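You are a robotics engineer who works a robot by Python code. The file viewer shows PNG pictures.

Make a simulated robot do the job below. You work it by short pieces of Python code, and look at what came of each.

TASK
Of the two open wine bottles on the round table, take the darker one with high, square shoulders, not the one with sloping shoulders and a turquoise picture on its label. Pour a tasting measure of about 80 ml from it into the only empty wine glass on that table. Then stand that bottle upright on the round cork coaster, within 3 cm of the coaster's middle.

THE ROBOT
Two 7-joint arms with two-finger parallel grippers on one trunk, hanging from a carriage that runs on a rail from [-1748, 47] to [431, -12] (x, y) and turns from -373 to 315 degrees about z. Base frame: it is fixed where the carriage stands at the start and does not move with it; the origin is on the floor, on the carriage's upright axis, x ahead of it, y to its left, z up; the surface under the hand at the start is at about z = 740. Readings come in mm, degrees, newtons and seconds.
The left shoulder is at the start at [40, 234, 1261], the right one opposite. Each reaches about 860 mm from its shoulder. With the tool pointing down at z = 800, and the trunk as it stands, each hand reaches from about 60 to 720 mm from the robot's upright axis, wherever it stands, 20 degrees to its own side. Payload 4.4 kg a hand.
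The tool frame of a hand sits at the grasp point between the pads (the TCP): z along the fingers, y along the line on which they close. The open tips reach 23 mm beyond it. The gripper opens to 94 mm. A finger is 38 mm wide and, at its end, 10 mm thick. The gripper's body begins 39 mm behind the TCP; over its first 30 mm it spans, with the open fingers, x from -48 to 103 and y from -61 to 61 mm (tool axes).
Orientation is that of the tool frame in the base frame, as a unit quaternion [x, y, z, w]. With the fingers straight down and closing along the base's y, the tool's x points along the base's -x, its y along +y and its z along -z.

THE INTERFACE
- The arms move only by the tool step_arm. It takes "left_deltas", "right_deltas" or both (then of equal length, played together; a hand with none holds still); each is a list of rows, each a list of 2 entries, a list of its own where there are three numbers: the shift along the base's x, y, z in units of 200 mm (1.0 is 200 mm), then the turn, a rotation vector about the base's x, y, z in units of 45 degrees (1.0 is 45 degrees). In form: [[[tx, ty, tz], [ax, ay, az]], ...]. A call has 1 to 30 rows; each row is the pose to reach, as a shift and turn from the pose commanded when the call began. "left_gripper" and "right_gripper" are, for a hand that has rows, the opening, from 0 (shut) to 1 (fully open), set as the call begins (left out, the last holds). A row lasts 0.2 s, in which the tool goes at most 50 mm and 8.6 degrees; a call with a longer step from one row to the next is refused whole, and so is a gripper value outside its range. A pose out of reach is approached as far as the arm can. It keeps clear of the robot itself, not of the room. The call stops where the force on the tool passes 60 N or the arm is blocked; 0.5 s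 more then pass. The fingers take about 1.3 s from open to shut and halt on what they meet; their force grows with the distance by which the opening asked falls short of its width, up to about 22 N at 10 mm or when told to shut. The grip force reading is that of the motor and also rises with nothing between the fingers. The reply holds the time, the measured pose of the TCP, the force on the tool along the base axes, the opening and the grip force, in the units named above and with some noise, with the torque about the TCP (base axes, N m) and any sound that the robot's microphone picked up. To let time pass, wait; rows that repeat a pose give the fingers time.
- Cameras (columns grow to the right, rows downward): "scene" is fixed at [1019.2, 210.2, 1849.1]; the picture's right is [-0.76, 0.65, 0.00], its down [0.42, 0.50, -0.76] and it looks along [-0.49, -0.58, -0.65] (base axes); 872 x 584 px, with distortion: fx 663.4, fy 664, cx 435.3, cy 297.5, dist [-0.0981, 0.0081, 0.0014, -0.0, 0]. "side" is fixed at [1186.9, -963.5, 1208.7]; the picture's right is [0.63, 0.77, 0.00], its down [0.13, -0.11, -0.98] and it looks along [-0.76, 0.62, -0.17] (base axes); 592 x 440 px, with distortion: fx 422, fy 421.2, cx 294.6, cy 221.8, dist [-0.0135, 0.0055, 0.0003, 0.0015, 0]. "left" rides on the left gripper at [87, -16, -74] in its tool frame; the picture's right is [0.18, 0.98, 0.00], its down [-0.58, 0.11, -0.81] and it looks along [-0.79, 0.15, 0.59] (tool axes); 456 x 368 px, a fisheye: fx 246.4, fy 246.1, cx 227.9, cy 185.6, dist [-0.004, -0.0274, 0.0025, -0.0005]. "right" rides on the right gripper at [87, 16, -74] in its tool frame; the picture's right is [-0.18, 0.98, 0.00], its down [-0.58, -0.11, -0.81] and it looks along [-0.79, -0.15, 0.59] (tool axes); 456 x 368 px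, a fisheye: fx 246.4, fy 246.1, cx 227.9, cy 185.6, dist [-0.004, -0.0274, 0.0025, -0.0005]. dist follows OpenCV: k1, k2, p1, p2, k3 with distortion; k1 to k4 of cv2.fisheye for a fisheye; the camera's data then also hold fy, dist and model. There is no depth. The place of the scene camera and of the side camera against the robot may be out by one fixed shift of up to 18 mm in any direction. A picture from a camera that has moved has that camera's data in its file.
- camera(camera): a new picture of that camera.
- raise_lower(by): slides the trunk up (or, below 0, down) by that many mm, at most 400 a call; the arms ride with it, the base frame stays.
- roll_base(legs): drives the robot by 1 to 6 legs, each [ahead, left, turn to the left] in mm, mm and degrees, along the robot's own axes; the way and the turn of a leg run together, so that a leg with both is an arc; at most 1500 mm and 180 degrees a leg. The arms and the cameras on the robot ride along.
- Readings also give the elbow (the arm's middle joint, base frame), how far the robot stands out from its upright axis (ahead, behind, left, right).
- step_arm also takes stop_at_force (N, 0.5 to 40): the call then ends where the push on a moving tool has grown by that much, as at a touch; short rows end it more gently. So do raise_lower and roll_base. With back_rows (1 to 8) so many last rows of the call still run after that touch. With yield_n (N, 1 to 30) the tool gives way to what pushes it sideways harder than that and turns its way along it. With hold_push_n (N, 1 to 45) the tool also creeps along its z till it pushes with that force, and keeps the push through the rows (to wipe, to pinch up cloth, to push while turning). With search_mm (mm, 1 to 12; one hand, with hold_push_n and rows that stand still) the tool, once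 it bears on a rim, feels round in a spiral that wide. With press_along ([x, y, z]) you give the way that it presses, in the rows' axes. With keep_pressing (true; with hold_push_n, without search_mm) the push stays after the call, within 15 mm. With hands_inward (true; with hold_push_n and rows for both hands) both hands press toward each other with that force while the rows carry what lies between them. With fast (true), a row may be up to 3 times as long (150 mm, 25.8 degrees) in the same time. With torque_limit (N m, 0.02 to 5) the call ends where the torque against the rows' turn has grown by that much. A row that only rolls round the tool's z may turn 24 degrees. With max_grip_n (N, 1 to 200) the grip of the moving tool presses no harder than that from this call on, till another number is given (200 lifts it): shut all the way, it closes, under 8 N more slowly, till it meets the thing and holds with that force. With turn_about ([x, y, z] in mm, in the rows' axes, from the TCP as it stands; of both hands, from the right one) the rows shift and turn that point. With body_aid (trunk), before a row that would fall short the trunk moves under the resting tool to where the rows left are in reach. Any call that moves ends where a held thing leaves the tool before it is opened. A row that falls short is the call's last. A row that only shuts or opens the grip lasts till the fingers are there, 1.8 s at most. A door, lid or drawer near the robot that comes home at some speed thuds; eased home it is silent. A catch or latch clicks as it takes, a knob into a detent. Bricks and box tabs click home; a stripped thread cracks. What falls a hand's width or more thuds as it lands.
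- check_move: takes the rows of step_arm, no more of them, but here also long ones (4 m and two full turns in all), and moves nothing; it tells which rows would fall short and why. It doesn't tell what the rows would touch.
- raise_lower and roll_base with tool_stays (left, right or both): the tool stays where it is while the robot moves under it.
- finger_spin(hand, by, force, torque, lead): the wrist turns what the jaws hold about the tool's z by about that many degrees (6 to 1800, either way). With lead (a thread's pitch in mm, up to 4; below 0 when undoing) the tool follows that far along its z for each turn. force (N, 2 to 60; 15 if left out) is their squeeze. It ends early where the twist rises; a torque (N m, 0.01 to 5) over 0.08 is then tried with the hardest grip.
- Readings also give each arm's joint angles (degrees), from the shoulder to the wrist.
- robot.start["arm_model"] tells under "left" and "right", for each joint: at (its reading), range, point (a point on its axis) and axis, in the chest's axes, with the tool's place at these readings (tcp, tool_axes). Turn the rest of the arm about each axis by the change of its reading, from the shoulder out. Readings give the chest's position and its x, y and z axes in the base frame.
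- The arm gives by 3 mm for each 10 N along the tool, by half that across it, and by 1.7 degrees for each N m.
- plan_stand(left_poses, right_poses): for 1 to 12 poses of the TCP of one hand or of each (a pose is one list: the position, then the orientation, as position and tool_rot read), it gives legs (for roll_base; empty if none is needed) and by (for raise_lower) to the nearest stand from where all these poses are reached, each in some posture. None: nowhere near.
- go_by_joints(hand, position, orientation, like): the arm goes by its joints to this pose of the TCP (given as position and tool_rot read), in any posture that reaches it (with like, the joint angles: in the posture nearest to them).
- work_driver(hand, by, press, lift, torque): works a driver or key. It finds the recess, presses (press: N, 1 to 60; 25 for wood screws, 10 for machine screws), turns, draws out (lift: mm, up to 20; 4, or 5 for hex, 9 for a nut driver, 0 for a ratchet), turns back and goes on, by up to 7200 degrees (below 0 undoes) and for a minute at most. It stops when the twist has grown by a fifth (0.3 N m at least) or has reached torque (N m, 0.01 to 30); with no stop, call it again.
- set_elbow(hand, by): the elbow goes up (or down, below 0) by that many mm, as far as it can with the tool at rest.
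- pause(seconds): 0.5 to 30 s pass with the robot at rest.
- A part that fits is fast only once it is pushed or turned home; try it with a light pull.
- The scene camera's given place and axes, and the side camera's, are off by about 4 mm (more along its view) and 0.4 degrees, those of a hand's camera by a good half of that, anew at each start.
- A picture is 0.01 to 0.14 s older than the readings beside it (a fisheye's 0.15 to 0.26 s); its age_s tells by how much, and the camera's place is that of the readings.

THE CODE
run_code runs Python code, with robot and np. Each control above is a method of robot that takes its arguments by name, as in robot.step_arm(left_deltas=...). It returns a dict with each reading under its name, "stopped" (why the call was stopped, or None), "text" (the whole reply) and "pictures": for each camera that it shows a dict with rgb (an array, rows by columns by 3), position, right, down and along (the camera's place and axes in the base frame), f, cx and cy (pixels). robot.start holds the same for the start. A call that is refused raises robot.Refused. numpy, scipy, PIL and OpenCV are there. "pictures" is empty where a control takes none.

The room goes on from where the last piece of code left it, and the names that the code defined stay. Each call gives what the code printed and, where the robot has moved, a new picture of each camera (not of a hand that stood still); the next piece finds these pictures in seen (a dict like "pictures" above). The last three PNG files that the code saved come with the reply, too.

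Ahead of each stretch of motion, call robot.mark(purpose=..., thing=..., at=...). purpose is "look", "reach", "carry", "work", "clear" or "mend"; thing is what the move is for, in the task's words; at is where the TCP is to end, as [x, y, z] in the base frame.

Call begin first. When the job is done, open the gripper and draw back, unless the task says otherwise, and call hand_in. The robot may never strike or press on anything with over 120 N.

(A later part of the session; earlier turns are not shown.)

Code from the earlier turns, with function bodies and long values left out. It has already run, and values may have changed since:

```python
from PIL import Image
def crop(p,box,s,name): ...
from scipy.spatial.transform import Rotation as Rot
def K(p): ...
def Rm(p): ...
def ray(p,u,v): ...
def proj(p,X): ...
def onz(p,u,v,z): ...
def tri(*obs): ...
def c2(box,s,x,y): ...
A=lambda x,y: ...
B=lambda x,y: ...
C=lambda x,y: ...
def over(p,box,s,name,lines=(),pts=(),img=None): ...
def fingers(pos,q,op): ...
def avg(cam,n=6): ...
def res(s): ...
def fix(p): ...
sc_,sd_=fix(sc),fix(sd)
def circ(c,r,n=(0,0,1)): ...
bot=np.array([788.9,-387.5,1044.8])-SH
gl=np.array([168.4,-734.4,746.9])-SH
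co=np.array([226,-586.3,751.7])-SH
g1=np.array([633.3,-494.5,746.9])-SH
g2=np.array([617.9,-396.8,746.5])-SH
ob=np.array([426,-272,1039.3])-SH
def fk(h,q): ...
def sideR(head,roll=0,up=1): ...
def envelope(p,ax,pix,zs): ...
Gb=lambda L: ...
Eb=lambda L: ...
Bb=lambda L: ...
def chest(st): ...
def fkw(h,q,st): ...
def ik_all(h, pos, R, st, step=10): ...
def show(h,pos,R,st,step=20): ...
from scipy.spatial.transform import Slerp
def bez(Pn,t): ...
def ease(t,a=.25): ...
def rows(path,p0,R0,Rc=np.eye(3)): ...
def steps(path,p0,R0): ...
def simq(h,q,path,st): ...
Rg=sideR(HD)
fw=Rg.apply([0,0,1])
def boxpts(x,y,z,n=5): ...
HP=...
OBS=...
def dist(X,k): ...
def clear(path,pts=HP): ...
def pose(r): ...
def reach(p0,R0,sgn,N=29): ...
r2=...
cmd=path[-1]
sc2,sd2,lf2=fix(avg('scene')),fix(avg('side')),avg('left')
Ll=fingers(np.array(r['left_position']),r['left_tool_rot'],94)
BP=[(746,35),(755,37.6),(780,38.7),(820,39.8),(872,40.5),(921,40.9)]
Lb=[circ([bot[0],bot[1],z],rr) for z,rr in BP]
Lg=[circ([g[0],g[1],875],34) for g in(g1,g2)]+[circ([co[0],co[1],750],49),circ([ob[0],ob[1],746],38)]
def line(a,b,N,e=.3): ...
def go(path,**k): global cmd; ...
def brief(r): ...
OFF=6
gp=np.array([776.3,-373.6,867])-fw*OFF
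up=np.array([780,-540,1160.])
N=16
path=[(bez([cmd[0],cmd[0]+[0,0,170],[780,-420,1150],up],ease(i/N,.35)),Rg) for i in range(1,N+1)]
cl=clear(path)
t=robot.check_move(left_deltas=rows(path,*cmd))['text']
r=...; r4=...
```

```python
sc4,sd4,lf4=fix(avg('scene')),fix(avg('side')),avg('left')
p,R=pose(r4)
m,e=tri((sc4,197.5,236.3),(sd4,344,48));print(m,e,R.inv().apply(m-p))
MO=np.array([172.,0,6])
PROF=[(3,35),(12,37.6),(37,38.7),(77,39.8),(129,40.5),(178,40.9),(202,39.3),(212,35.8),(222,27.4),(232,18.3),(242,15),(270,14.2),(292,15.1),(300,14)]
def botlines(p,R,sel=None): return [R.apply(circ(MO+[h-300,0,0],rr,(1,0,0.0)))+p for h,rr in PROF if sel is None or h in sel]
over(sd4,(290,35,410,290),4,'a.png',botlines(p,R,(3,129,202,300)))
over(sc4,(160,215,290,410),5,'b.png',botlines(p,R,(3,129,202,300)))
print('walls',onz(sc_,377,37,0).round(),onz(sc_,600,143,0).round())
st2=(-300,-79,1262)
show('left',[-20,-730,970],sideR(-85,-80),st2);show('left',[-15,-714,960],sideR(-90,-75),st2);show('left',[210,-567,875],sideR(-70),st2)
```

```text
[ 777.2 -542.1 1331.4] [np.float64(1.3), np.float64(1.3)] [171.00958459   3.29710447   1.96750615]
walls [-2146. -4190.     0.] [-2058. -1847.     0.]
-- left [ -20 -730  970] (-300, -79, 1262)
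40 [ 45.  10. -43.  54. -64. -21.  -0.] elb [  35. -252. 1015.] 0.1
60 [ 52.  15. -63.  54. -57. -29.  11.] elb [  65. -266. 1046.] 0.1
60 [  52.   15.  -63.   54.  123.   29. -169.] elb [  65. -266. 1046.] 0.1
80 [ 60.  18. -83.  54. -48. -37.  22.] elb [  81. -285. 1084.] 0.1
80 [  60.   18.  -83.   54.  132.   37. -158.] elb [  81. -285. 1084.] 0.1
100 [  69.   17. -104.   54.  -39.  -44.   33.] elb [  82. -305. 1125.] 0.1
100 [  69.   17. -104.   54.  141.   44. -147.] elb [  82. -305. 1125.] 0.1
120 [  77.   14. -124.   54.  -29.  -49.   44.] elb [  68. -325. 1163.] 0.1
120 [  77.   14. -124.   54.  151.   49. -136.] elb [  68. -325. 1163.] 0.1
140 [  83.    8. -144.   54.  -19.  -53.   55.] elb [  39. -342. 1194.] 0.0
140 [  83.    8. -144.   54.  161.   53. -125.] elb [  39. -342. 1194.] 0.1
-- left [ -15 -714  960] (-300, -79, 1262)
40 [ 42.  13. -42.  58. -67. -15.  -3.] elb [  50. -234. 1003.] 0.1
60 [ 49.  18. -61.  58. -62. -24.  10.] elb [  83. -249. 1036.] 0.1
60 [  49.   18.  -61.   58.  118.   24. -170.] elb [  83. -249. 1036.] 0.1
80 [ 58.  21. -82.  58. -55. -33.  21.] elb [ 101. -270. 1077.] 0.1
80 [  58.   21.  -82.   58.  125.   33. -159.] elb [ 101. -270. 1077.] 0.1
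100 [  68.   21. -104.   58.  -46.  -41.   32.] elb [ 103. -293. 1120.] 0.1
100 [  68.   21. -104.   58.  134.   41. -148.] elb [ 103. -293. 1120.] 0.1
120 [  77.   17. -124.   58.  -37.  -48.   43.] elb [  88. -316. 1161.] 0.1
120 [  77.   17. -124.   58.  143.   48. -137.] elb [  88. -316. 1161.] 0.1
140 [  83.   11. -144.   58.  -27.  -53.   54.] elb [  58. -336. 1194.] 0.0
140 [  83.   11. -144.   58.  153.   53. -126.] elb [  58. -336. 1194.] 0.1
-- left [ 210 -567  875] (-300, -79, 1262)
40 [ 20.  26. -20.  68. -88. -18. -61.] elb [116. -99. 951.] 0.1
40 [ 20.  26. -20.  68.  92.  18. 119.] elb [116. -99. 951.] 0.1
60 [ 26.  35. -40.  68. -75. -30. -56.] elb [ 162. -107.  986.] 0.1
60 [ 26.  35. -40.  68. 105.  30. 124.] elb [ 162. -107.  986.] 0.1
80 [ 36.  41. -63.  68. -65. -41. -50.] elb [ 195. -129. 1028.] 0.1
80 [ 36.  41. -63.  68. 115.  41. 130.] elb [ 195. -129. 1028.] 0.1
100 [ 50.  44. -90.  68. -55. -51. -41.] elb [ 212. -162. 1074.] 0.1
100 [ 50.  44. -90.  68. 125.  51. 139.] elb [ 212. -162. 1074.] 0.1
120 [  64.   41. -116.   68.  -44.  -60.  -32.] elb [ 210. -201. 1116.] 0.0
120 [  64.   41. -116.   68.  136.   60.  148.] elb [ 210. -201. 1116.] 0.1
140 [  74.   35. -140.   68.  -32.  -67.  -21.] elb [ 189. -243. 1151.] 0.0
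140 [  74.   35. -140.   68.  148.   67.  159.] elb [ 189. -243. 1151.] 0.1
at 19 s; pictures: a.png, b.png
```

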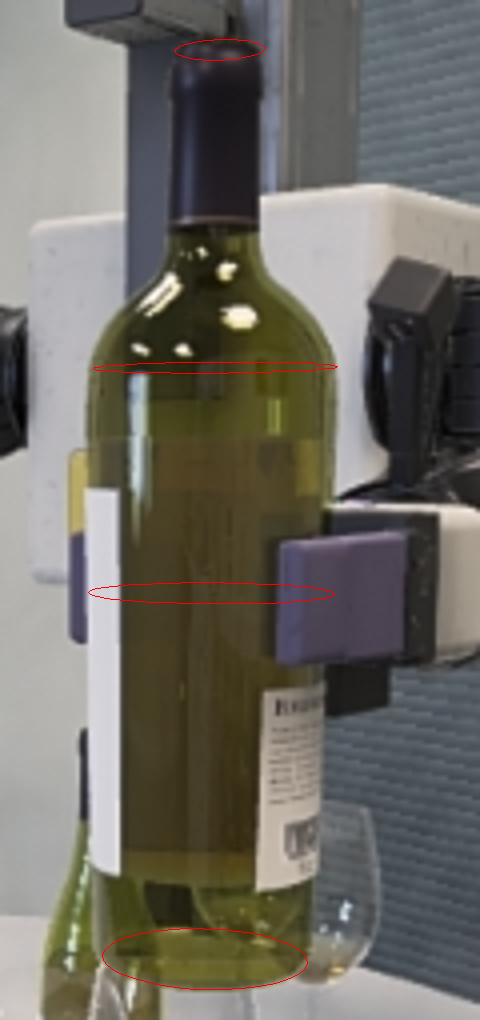

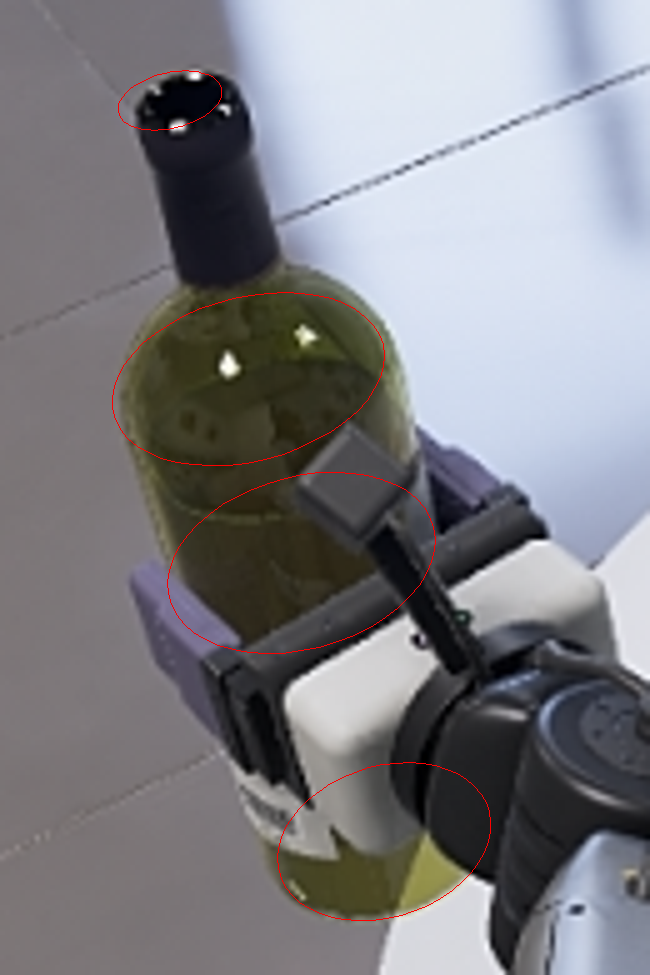

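```python
d=np.array([-590,16.0,0]);ca=np.array(r4['chest axes'])
robot.mark(purpose="carry",thing="darker wine bottle, to the empty wine glass",at=[0,-714,930])
r=robot.roll_base(legs=[[float(d@ca[0]),float(d@ca[1]),0]]);print(r['text']);r5=r
```

```text
t: 22.4
left_position: [196.8, -518.6, 1160.2]
left_tool_rot: [0.523, -0.475, 0.523, 0.476]
left_force: [0.4, -0.3, -11.9]
left_wrist_torque: [0.06, 0.01, 0.0]
left_opening: 79.4
left_gripper_force: 22.1
left_joint angles: [87.8, 69.5, -104.2, 110.7, -26.1, -38.8, -65.6]
left_elbow: [314.8, -72.5, 1248.7]
right_position: [-617.3, -392.8, 1230.8]
right_tool_rot: [0.632, 0.775, 0.0, -0.001]
right_force: [0.2, 0.7, -0.1]
right_wrist_torque: [-0.02, -0.02, 0.01]
right_opening: 94.0
right_gripper_force: 0.0
right_joint angles: [57.2, 81.6, -28.4, 129.5, 105.9, -115.2, 48.9]
right_elbow: [-855.7, -222.9, 1245.3]
trunk travel left (down, up): [-398.0, 372.0]
robot x, y, heading: [-291.0, 11.2, -78.7]
stands out: [641.0, 94.0, 648.0, 679.0]
chest position: [-289.2, 8.0, 1261.5]
chest axes: [[0.1996, -0.9799, -0.0008], [0.9799, 0.1996, -0.0006], [0.0008, -0.0007, 1.0]]
at 22 s; pictures: scene, right, left, side
```

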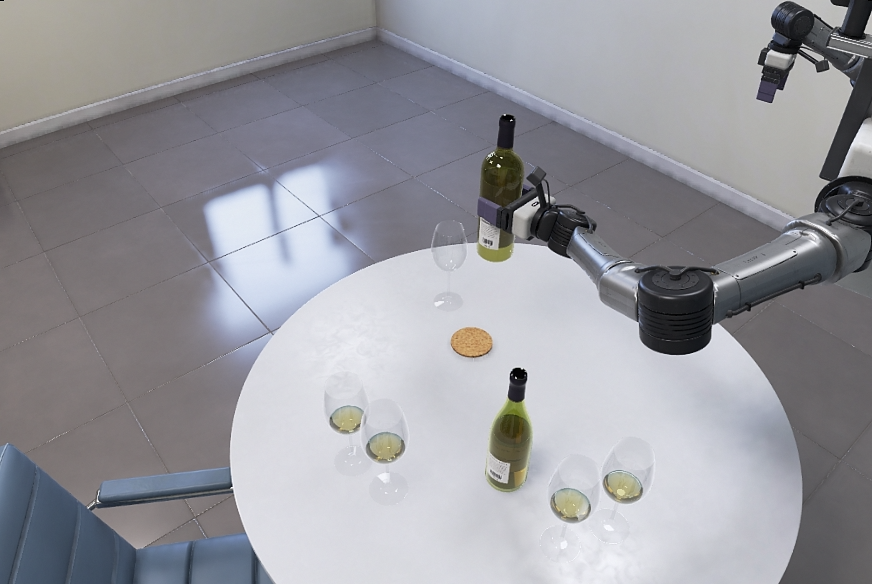

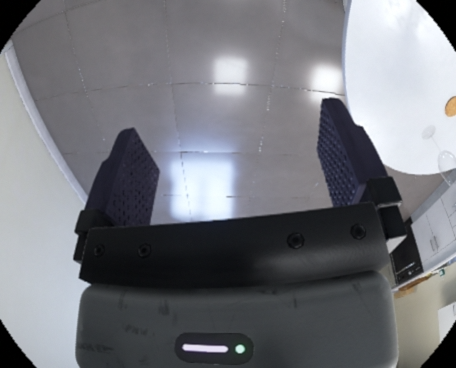

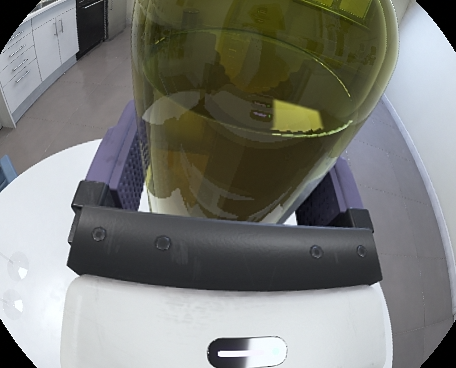

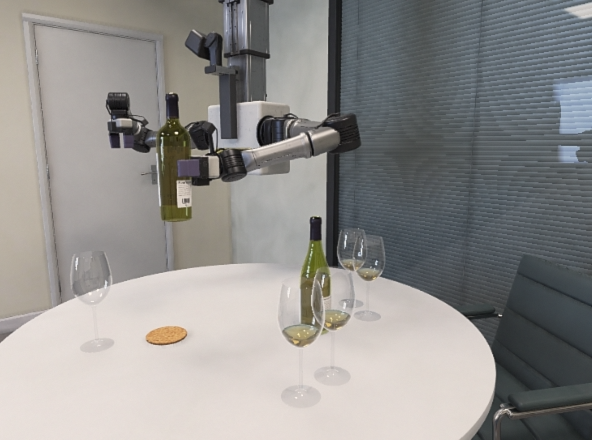

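```python
sc5,sd5,rh5=fix(avg('scene',8)),fix(avg('side',8)),avg('right')
p,R=pose(r5)
Ll=fingers(p,R.as_quat(),80);Lr=fingers(np.array(r5['right_position']),r5['right_tool_rot'],94)
over(sd5,(95,80,235,230),7,'a.png',botlines(p,R,(3,202,300))+Ll+Lr)
over(sc5,(420,105,560,275),7,'b.png',botlines(p,R,(3,202,300))+Ll+[circ([gl[0],gl[1],970],33)])
over(lf4,(376,190,456,320),8,'c.png',[circ([co[0],co[1],748],49),circ([gl[0],gl[1],744],37),circ([gl[0],gl[1],969],33)])
# bottle inner model
hh=np.arange(35.5,300,1.);ro=np.interp(hh,*np.array(PROF).T);ri=np.maximum(ro-4.5,9.5)
def cap(th,head=0):
    t=np.radians(th);lip=300*np.cos(t)-9.5*np.sin(t)+head
    d=np.clip((lip-hh*np.cos(t))/np.sin(t)/ri,-1,1)
    a=ri**2*(np.arccos(-d)+d*np.sqrt(1-d*d));return a.sum()/1000,(a*hh).sum()/a.sum()
print('V0',(np.pi*ri**2)[hh<179].sum()/1000,'full',(np.pi*ri**2).sum()/1000)
for th in range(60,88,2): print(th,np.round(cap(th)),np.round(cap(th,3)[0]),np.round(cap(th,6)[0]))
```

```text
V0 572.6012430572359 full 755.7245997911198
60 [750. 132.] 752.0 754.0
62 [750. 131.] 752.0 753.0
64 [749. 131.] 751.0 753.0
66 [749. 131.] 751.0 753.0
68 [746. 131.] 750.0 753.0
70 [740. 130.] 747.0 752.0
72 [730. 129.] 740.0 748.0
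74 [714. 128.] 729.0 740.0
76 [692. 126.] 712.0 728.0
78 [662. 124.] 686.0 707.0
80 [617. 122.] 649.0 677.0
82 [554. 121.] 593.0 629.0
84 [480. 121.] 522.0 563.0
86 [401. 122.] 444.0 487.0
at 22 s; pictures: a.png, b.png, c.png
```

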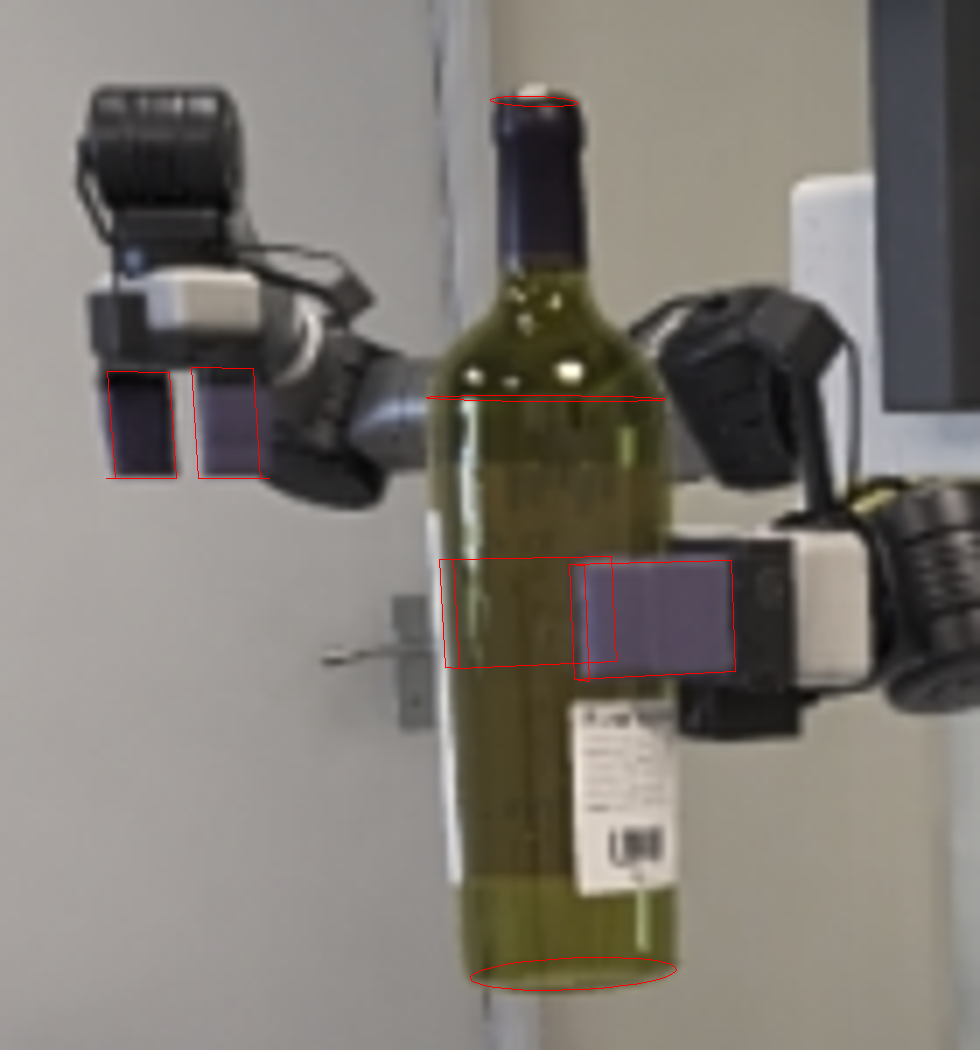

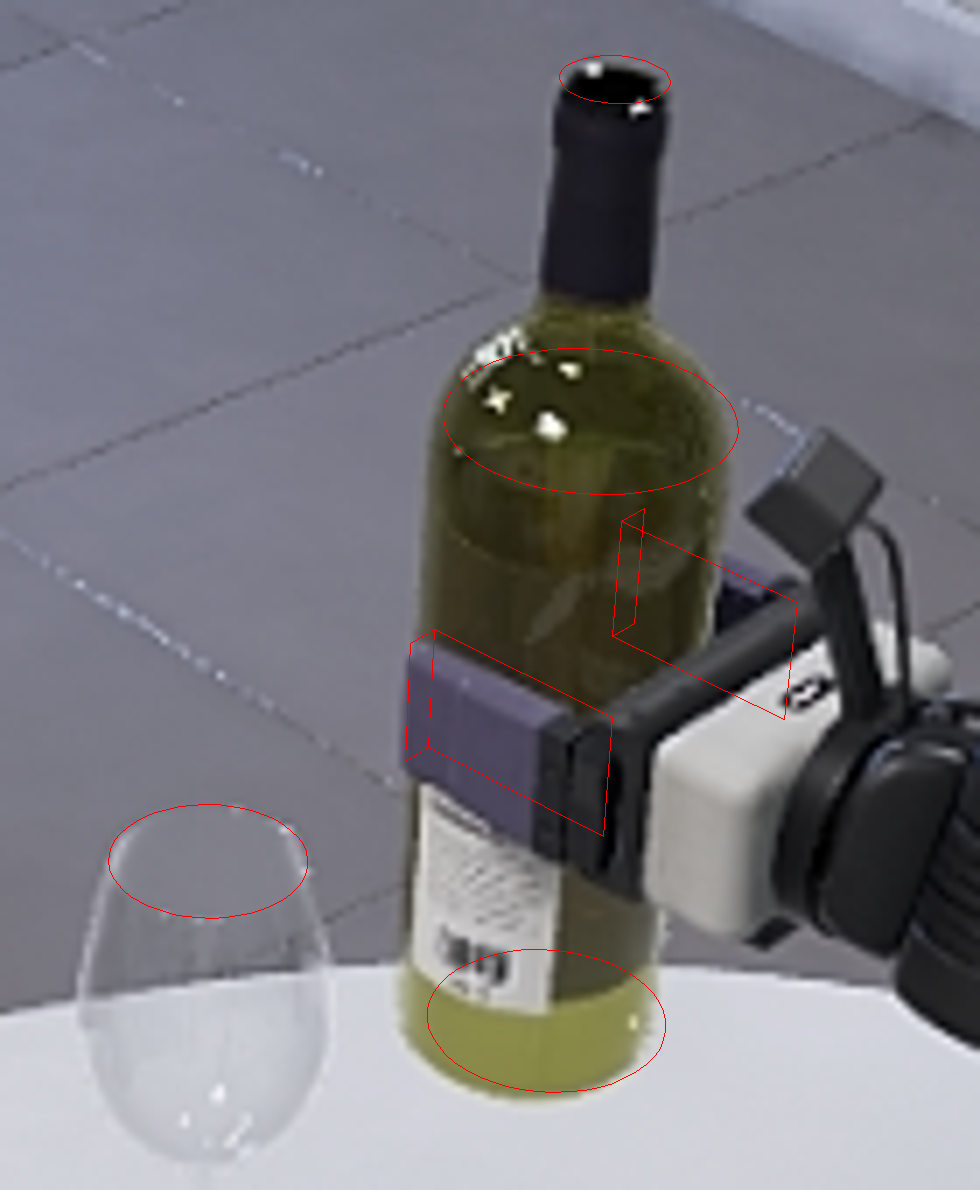

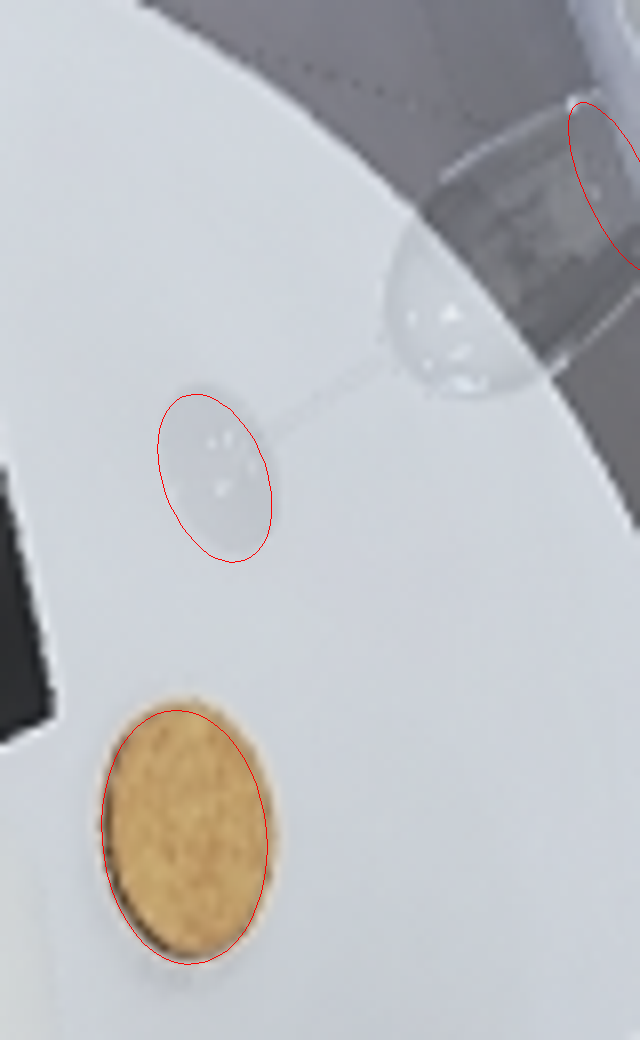

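```python
G=np.array([149.5,-721.5,968.]);OBS['gl']=[(G,44,945),(G,38,968)]
# commanded pose rode along with the base
c4,c5=np.array(r2['chest position']),np.array(r5['chest position'])
cmd=pose(r5);print(cmd[0],np.degrees(np.arctan2(*cmd[1].apply([0,0,1])[[1,0]])))
hd5=np.degrees(np.arctan2(*cmd[1].apply([0,0,1])[[1,0]]));cmd=(cmd[0],sideR(hd5))
BPts=np.vstack([circ(MO+[h-300,0,0],np.interp(h,*np.array(PROF).T),(1,0,0.))[::3] for h in range(0,301,6)])
def pourpose(th,M,hd=-90):
    R=sideR(hd,-th);return np.array(M)-R.apply(MO),R
end=pourpose(68,G+[-10,0,48]);N=22
path=[]
for i in range(1,N+1):
    s=float(ease(i/N,.35));s2=float(ease((i-2)/(N-2),.4))
    path.append((bez([cmd[0],[60,-590,1130],[-40,-705,1030],end[0]],s),sideR(hd5+(-90-hd5)*s,-68*s2)))
cl=clear(path,np.r_[HP,BPts]);print(steps(path,*cmd),cl,[clear([x],np.r_[HP,BPts])['gl'] for x in path])
st2=(-289.2,-78.5,1261.5)
for q,e,pts in simq('left',r5['left_joint angles'],path,st2)[::3]: print(q.round(),round(e,1),pts[3].round())
t=robot.check_move(left_deltas=rows(path,*cmd))['text'];print(t)
if t.startswith('every') and cl['gl']>=18:
    robot.mark(purpose="carry",thing="darker wine bottle, its mouth over the empty wine glass",at=end[0].tolist())
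    r=go(path);brief(r);r6=r
```

```text
[ 196.8 -518.6 1160.2] -84.55280205905666
(np.float64(31.3), np.float64(5.68)) {'bot': 512, 'ob': 195, 'g1': 353, 'g2': 346, 'g3': 306, 'g4': 284, 'gl': 20} [143, 139, 132, 122, 111, 98, 88, 84, 86, 93, 84, 77, 73, 70, 73, 60, 51, 43, 36, 27, 22, 20]
[  88.   69. -104.  111.  -26.  -39.  -66.] 0.0 [ 313.  -73. 1248.]
[  87.   65. -104.  110.  -25.  -42.  -65.] 0.0 [ 306.  -99. 1243.]
[  83.   56. -102.  107.  -25.  -48.  -59.] 0.0 [ 282. -155. 1225.]
[ 76.  43. -97.  96. -27. -49. -46.] 0.0 [ 234. -217. 1184.]
[ 68.  32. -91.  82. -33. -45. -29.] 0.0 [ 178. -254. 1134.]
[ 62.  23. -86.  67. -43. -38.  -8.] 0.0 [ 128. -269. 1094.]
[ 58.  19. -83.  58. -53. -34.   8.] 0.0 [ 103. -272. 1075.]
[ 58.  18. -82.  56. -56. -33.  14.] 0.0 [  97. -272. 1070.]
every row is in reach
t: 27.8
left_position: [-20.9, -715.0, 952.1]
left_tool_rot: [0.696, -0.136, 0.137, 0.691]
left_force: [-0.3, -0.6, -11.3]
left_wrist_torque: [0.11, -0.23, -0.01]
left_opening: 79.5
left_gripper_force: 22.1
left_joint angles: [57.3, 18.0, -80.6, 55.6, -55.8, -32.6, 12.6]
left_elbow: [96.8, -269.7, 1069.6]
left joints allow a turn about the tool's z of: [220.0, -360.0]
robot x, y, heading: [-291.3, 11.2, -78.7]
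chest position: [-289.2, 9.0, 1262.8]
at 28 s; pictures: scene, left, side
```

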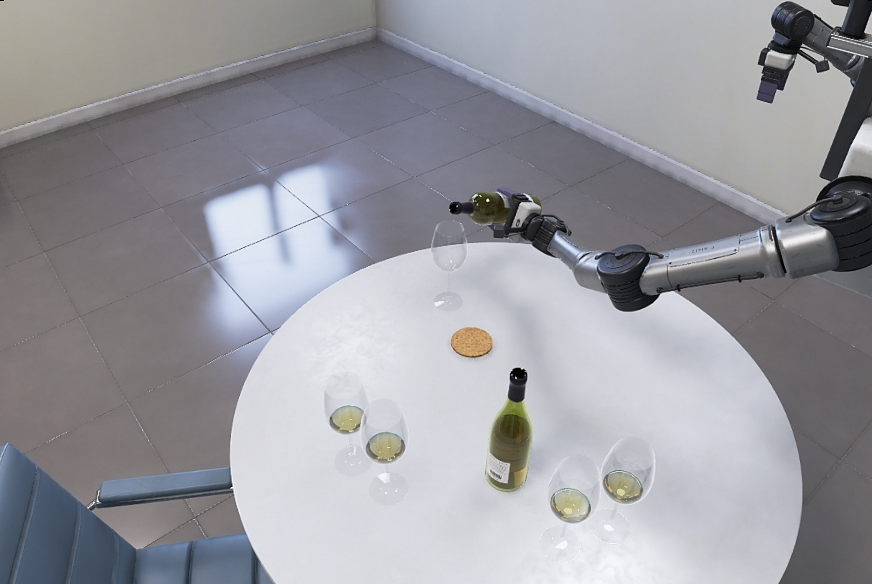

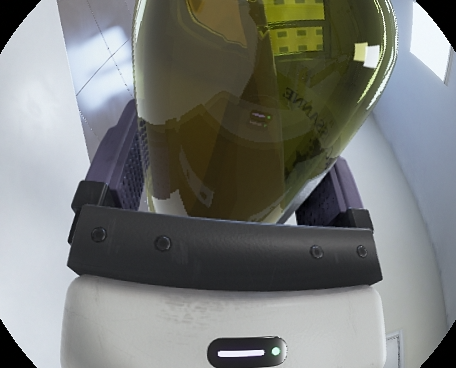

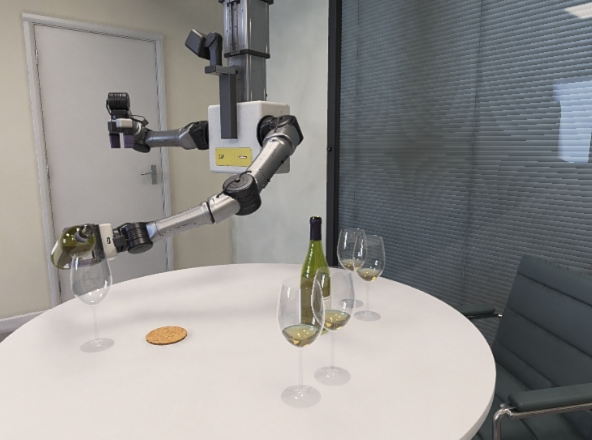

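```python
sc6,sd6=fix(avg('scene',10)),fix(avg('side',10))
p,R=pose(r6);DA=np.array([gl[0],gl[1],970])-G
Lg=[circ([gl[0],gl[1],970],33),circ([gl[0],gl[1],881.5],37),np.array([[gl[0],gl[1],970],[gl[0],gl[1],1016]])]
over(sd6,(40,210,140,315),9,'a.png',botlines(p+DA,R,(202,300))+Lg)
over(sc6,(420,180,550,285),8,'b.png',botlines(p+DA,R,(202,300))+Lg)
crop(sd6,(40,210,140,315),9,'c.png')
```

```text
at 28 s; pictures: a.png, b.png, c.png
```

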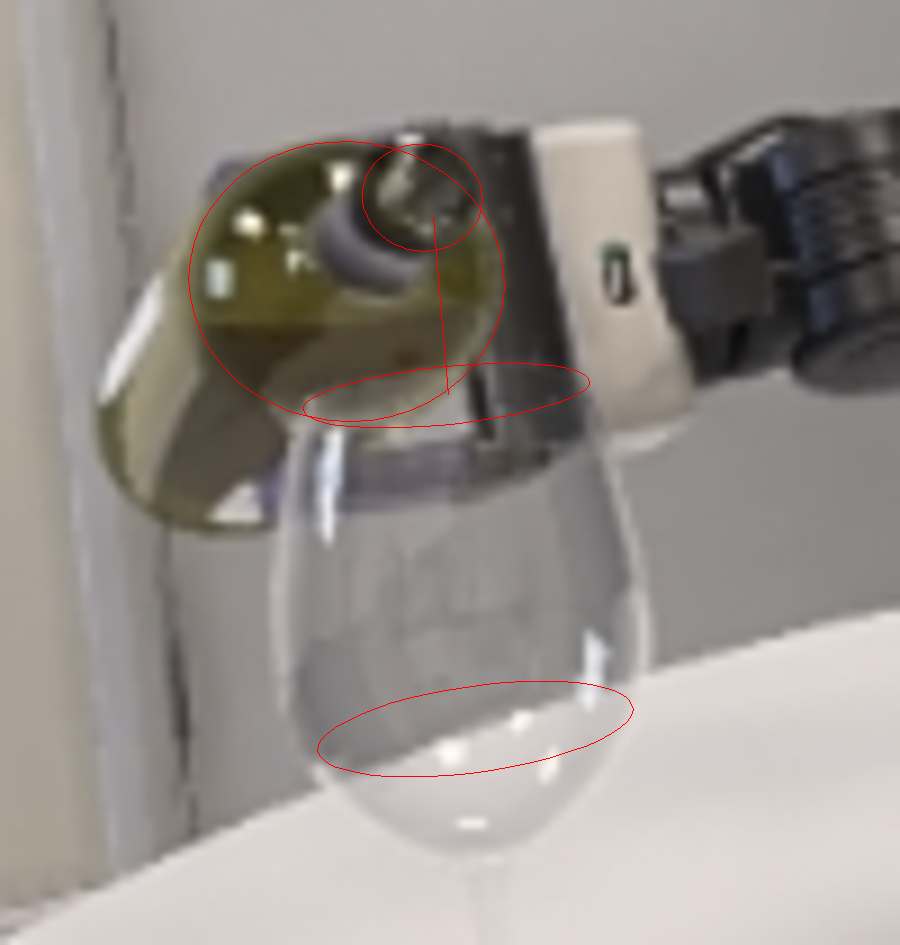

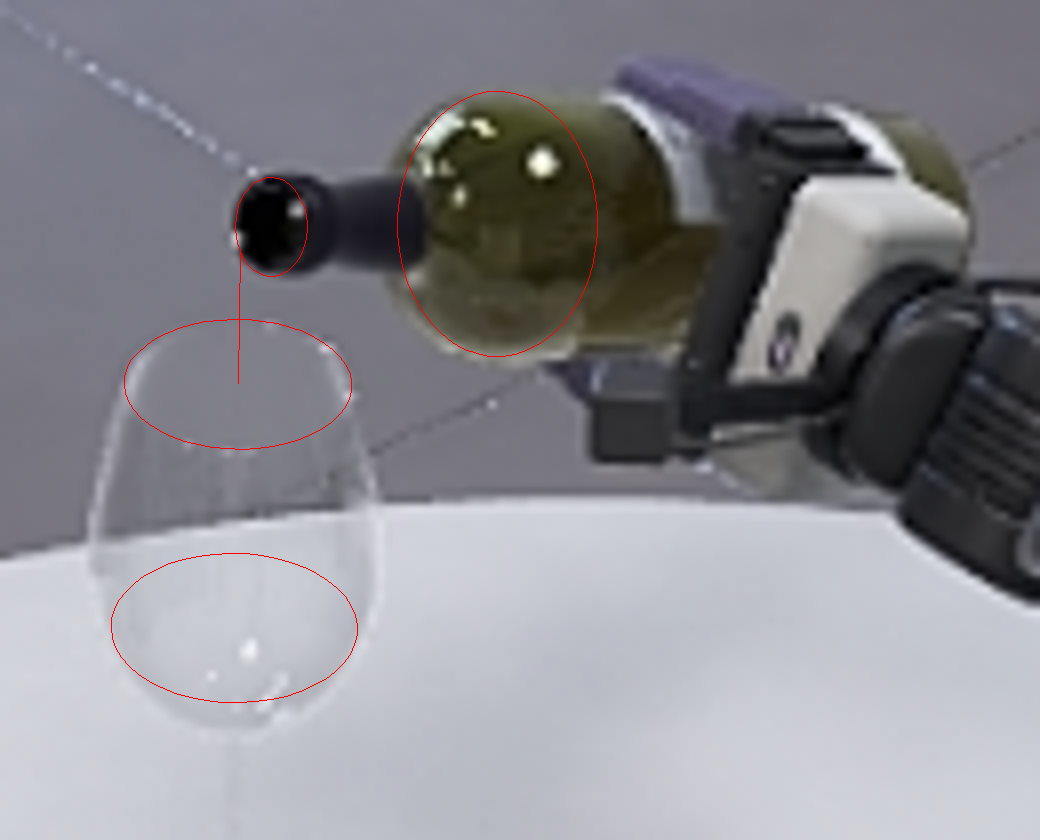

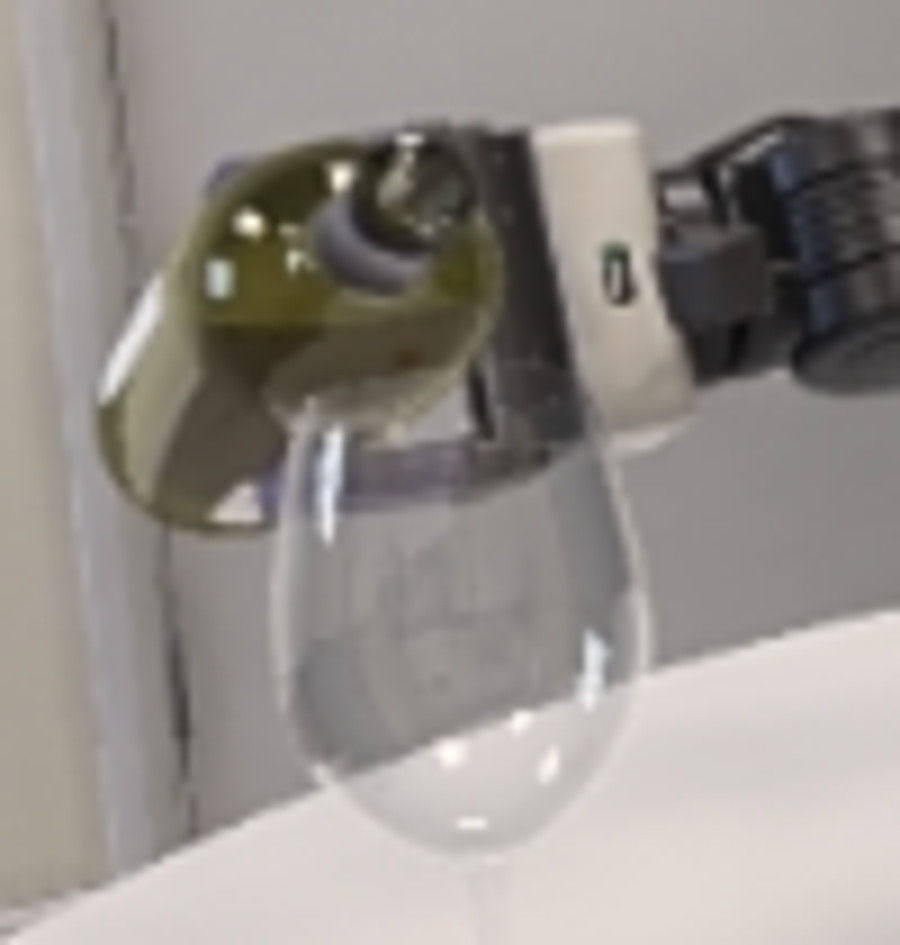

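```python
GZ=np.array([846,847.5,850,855,860,865,870,875,880,885,890,895,900,910,925.]);GR=np.array([0,7.5,12.8,19.5,24.3,28.4,31.8,34.6,36.8,38.7,40.1,41.1,41.7,42.1,41.3])
zf=np.arange(846,925,.25);rf=np.sqrt(np.interp(zf,GZ,GR**2));Vf=np.cumsum(np.pi*rf**2)*.25/1000
vol=lambda z:float(np.interp(z,zf,Vf));print('80 ml at',np.interp(80,Vf,zf),'others',vol(875))
def zmap(p,box,g):
    Z=np.full((box[3]-box[1],box[2]-box[0]),999.)
    for j,v in enumerate(range(box[1],box[3])):
        for i,u in enumerate(range(box[0],box[2])):
            o,d=ray(p,u,v);X=o+d*((zf-o[2])/d[2])[:,None];k=np.hypot(X[:,0]-g[0],X[:,1]-g[1])<rf
            if k.any(): Z[j,i]=zf[k][0]
    return Z
BX={'side':(68,272,118,310),'scene':(428,236,472,276)};REF={'side':sd6,'scene':sc6}
ZM={k:zmap(REF[k],BX[k],gl) for k in BX}
def cut(im,k): b=BX[k];return im[b[1]:b[3],b[0]:b[2]].astype(float)
def feat(im,k):
    a,b=cut(im,k),cut(REF[k]['rgb'],k)
    y=lambda x:(x[...,0]+x[...,1])/2-x[...,2]
    return np.maximum((y(a)-y(b))/24,(b[...,2]-a[...,2])/70).clip(0,1)
def level(im,k):
    f=feat(im,k);Z=ZM[k];m=Z<905;o=np.argsort(Z[m]);c=np.cumsum(f[m][o]-.5);i=c.argmax()
    z=Z[m][o][i] if c[i]>1 else 846
    return round(vol(z),1),int((f[m]>.5).sum())
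def tilt(r): return round(float(np.degrees(np.arccos(pose(r)[1].apply([1,0,0])[2]))),2)
def Mof(th): return G+[-10,0.5,np.interp(th,[68,80,86],[48,31,28])]
TH=68.;LOG=[]
def tiltto(th,N,e=.3):
    global TH
    path=[pourpose(a,Mof(a)) for a in [TH+(th-TH)*float(ease(i/N,e)) for i in range(1,N+1)]]
    r=go(path);TH=th;return r
def watch(r):
    pc=dict(r['pictures'])
    for k in BX:
        if k not in pc: pc[k]=robot.camera(camera=k)['pictures'][k]
    lv={k:level(pc[k]['rgb'],k) for k in BX};LOG.append((r['t'],TH,pc,lv))
    print(r['t'],TH,tilt(r),lv,r['left_force'],r['stopped'],[l for l in r['text'].split('\n') if 'sound' in l or 'hear' in l]);return lv
print(clear([pourpose(a,Mof(a)) for a in range(68,88)],np.r_[HP,BPts])['gl'])
robot.mark(purpose="work",thing="pour about 80 ml from the darker bottle into the empty wine glass",at=pourpose(83,Mof(83))[0].tolist())
for th,N in[(79,10),(81,4),(82,3),(83,3)]:
    r=tiltto(th,N);lv=watch(r)
    if r['stopped'] or max(v[1] for v in lv.values())>=6: break
print(r['pictures'].keys())
def sheet(L,name):
    ims=[]
    for t,th,pc,lv in L:
        a=Image.fromarray(pc['side']['rgb']).crop((60,220,125,312)).resize((325,460),Image.BICUBIC);b=Image.fromarray(pc['scene']['rgb']).crop((425,190,490,282)).resize((325,460),Image.BICUBIC)
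        ims.append(np.vstack([np.array(a),np.array(b)]))
    Image.fromarray(np.hstack(ims)).save(name)
sheet(LOG[-4:],'a.png')
```

```text
80 ml at 880.914919514873 others 55.95850387667617
12
30.0 79 78.8 {'side': (0.0, 0), 'scene': (0.0, 0)} [-0.4, 0.3, -11.4] None []
31.9 81 80.84 {'side': (0.0, 0), 'scene': (0.0, 0)} [0.2, 0.4, -11.5] None []
33.2 82 81.89 {'side': (0.0, 0), 'scene': (0.0, 0)} [0.6, -0.2, -11.4] None []
34.4 83 82.78 {'side': (0.0, 0), 'scene': (0.0, 0)} [0.3, -0.1, -11.0] None []
dict_keys([])
at 35 s; pictures: scene, left, side, a.png
```

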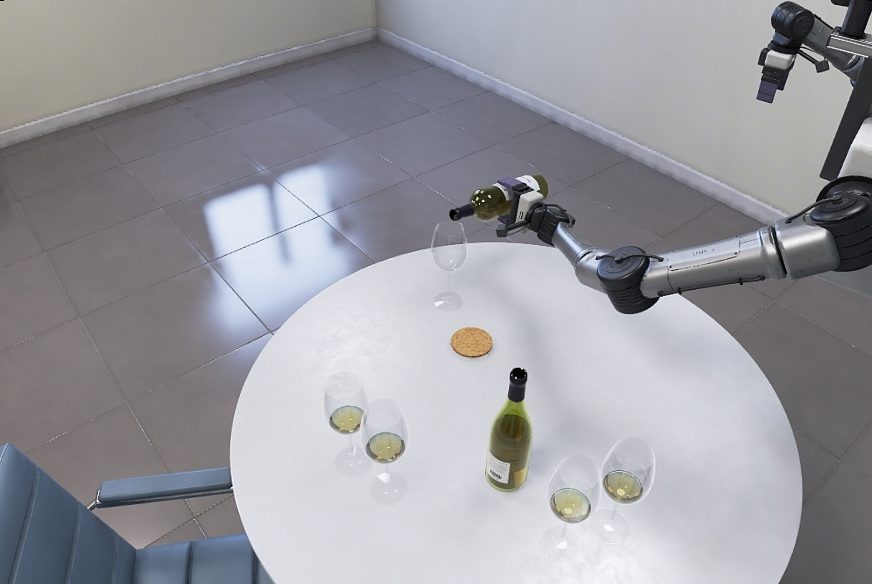

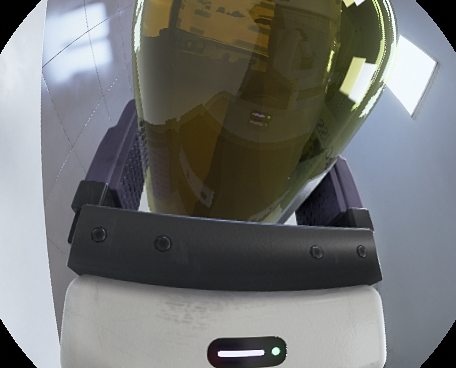

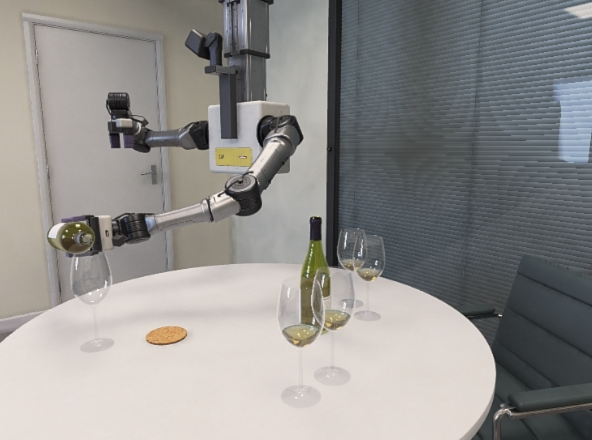

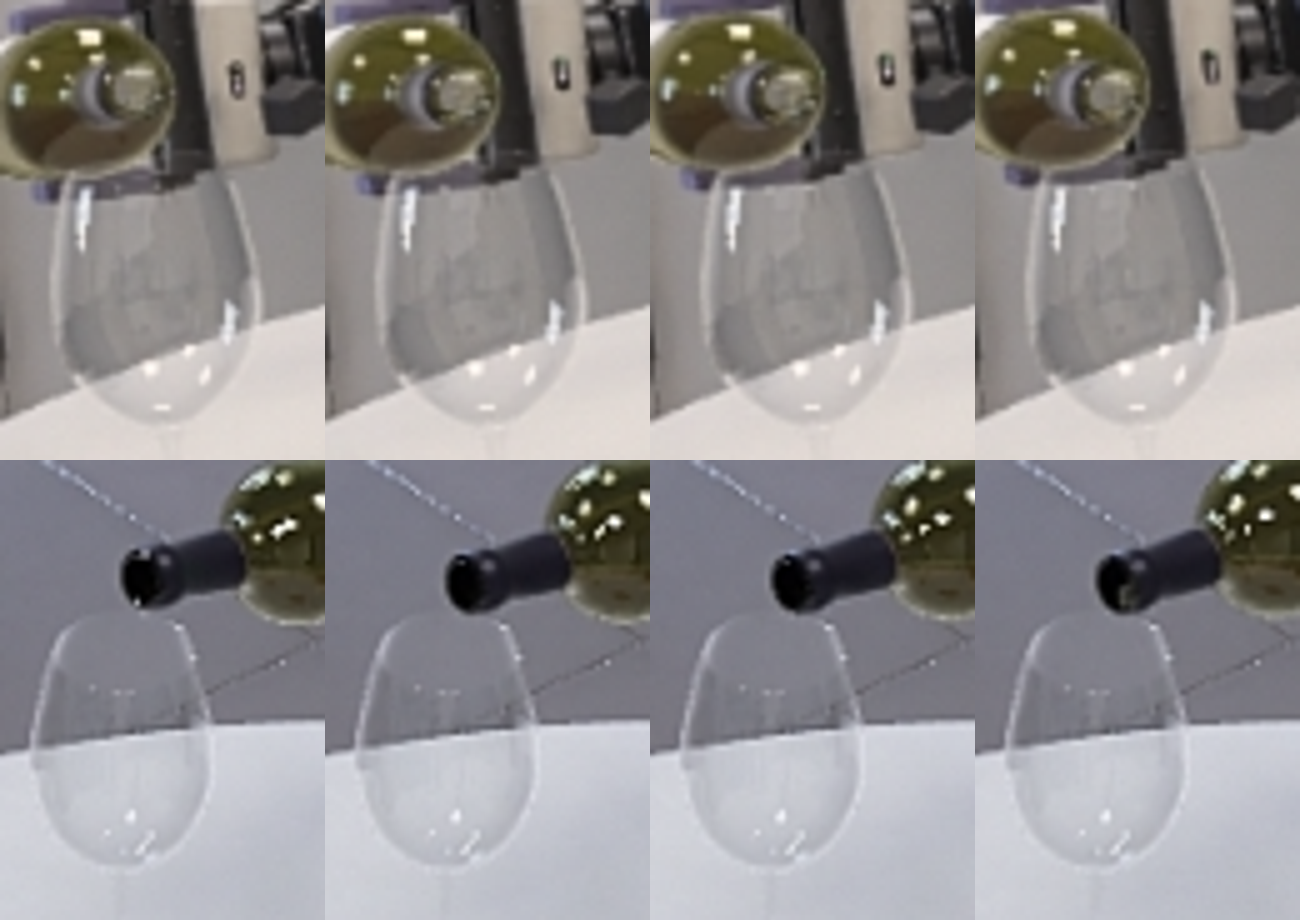

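```python
def Mof(th): return G+[np.interp(th,[83,85],[-10,-8]),0.5,np.interp(th,[68,80,86],[48,31,28])]
for th,N in[(84.2,3),(85,3),(85.7,3)]:
    r=tiltto(th,N);lv=watch(r)
    if r['stopped'] or max(v[1] for v in lv.values())>=4: break
brief(r)
sheet(LOG[-3:],'a.png')
```

```text
35.8 84.2 84.33 {'side': (2.6, 46), 'scene': (6.7, 141)} [0.4, 0.0, -10.9] None []
t: 35.8
left_position: [-30.2, -715.2, 980.8]
left_tool_rot: [0.707, -0.034, 0.036, 0.706]
left_force: [0.4, 0.0, -10.9]
left_wrist_torque: [0.09, -0.21, 0.0]
left_opening: 79.5
left_gripper_force: 21.7
left_joint angles: [56.3, 18.7, -74.7, 60.8, -50.4, -31.9, 18.4]
left_elbow: [103.3, -268.7, 1066.1]
left joints allow a turn about the tool's z of: [230.0, -340.0]
robot x, y, heading: [-291.3, 11.2, -78.7]
chest position: [-289.2, 8.9, 1262.9]
at 37 s; pictures: scene, left, side, a.png
```

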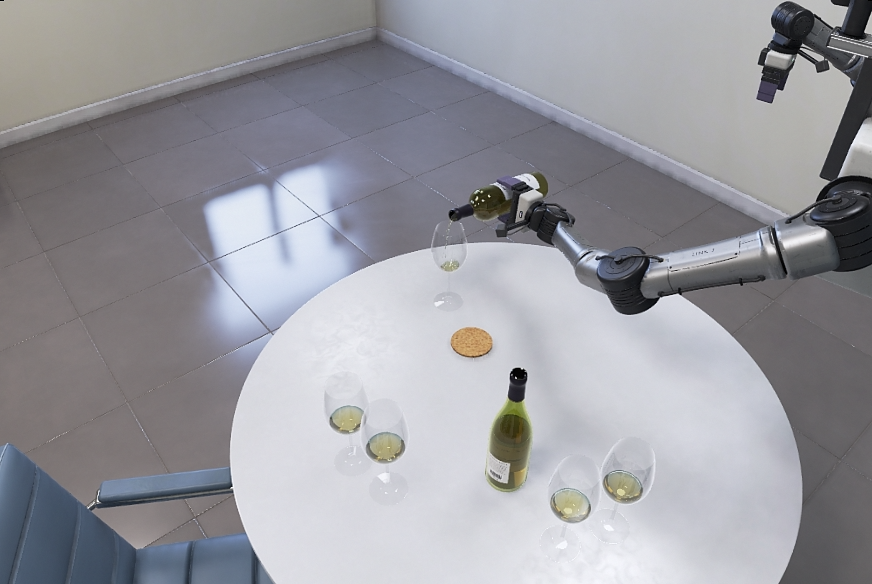

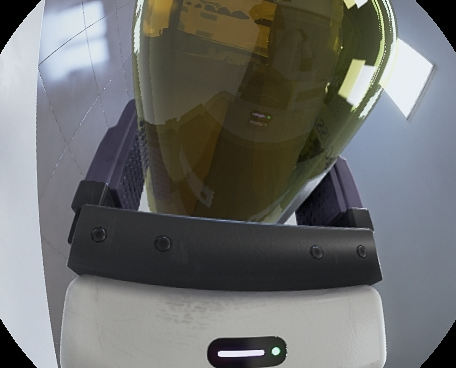

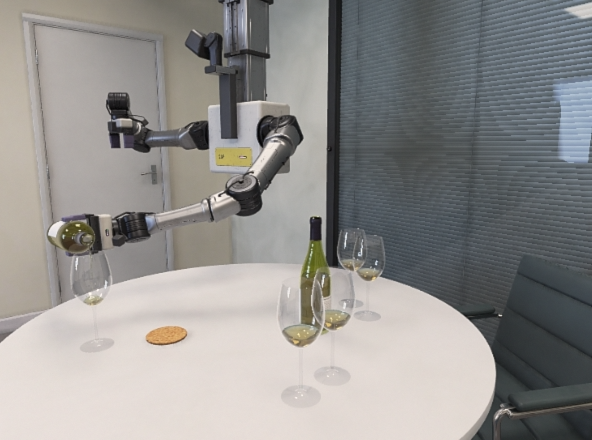

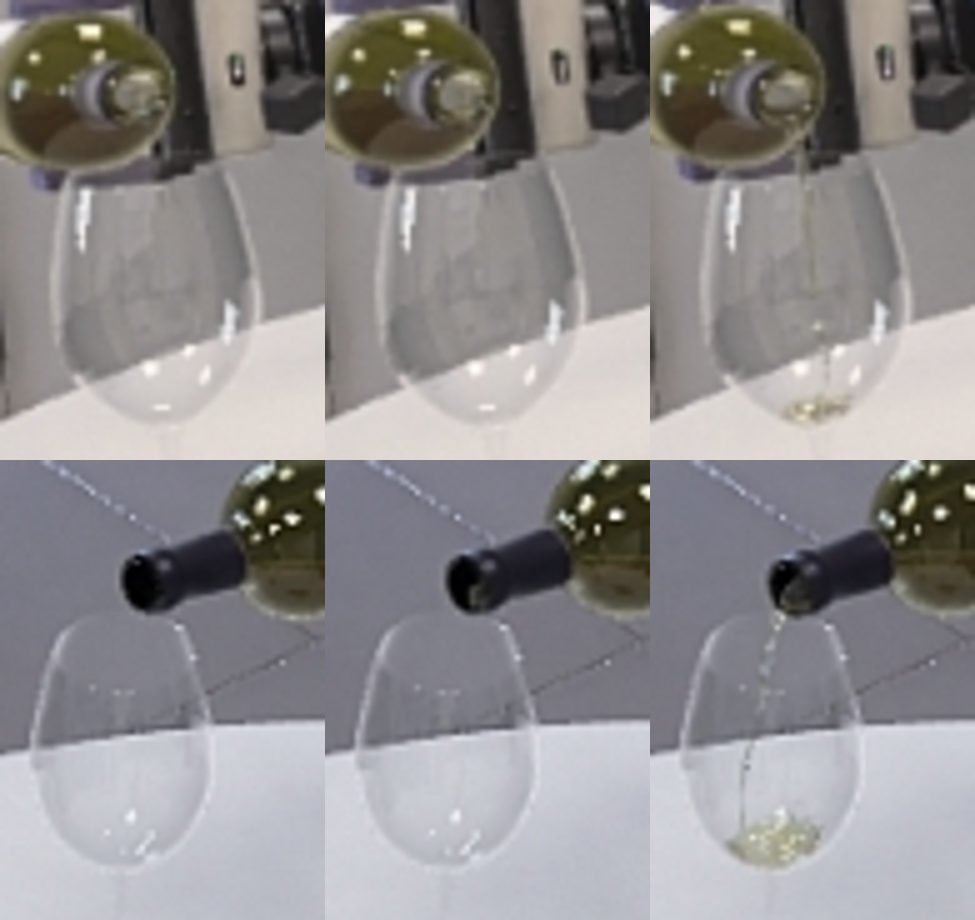

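```python
print({k:level(seen[k]['rgb'],k) for k in BX})
r=tiltto(85.2,7)
H=[]
for i in range(40):
    pc={k:robot.camera(camera=k)['pictures'][k] for k in BX}
    lv={k:level(pc[k]['rgb'],k) for k in BX};LOG.append((i,TH,pc,lv))
    v=(lv['side'][0]+lv['scene'][0])/2;H.append(v)
    rate=(H[-1]-H[-3])/2 if len(H)>2 else 8
    print(i,TH,lv,round(rate,1))
    if v+max(rate,0)*1.0>=78 or max(x[0] for x in lv.values())>=84: break
    if len(H)>2 and rate<3 and v<70 and TH<86.0:
        r=tiltto(TH+.4,2);H=[];print('t',r['t'],tilt(r))
r=tiltto(72,6,.25);brief(r);r7=r
sheet(LOG[-4:],'a.png')
```

```text
{'side': (10.5, 131), 'scene': (9.2, 163)}
0 85.2 {'side': (37.7, 293), 'scene': (37.7, 350)} 8
1 85.2 {'side': (40.2, 307), 'scene': (44.3, 380)} 8
2 85.2 {'side': (46.9, 335), 'scene': (43.5, 381)} 3.8
3 85.2 {'side': (52.2, 363), 'scene': (52.2, 415)} 5.0
4 85.2 {'side': (50.4, 363), 'scene': (51.3, 417)} 2.8
t 47.7 85.7
5 85.60000000000001 {'side': (56.0, 384), 'scene': (59.8, 452)} 8
6 85.60000000000001 {'side': (65.7, 425), 'scene': (64.7, 469)} 8
7 85.60000000000001 {'side': (66.7, 430), 'scene': (71.8, 497)} 5.7
8 85.60000000000001 {'side': (72.9, 447), 'scene': (72.9, 504)} 3.9
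9 85.60000000000001 {'side': (78.2, 475), 'scene': (76.1, 511)} 4.0
t: 54.3
left_position: [-25.3, -717.1, 958.9]
left_tool_rot: [0.701, -0.109, 0.111, 0.696]
left_force: [-0.3, 0.3, -10.6]
left_wrist_torque: [0.06, -0.24, 0.02]
left_opening: 79.4
left_gripper_force: 22.2
left_joint angles: [57.1, 18.0, -79.6, 56.5, -54.8, -32.7, 15.0]
left_elbow: [96.6, -269.3, 1068.5]
left joints allow a turn about the tool's z of: [220.0, -360.0]
robot x, y, heading: [-291.3, 11.2, -78.7]
chest position: [-289.1, 8.9, 1262.9]
at 55 s; pictures: scene, left, side, a.png
```

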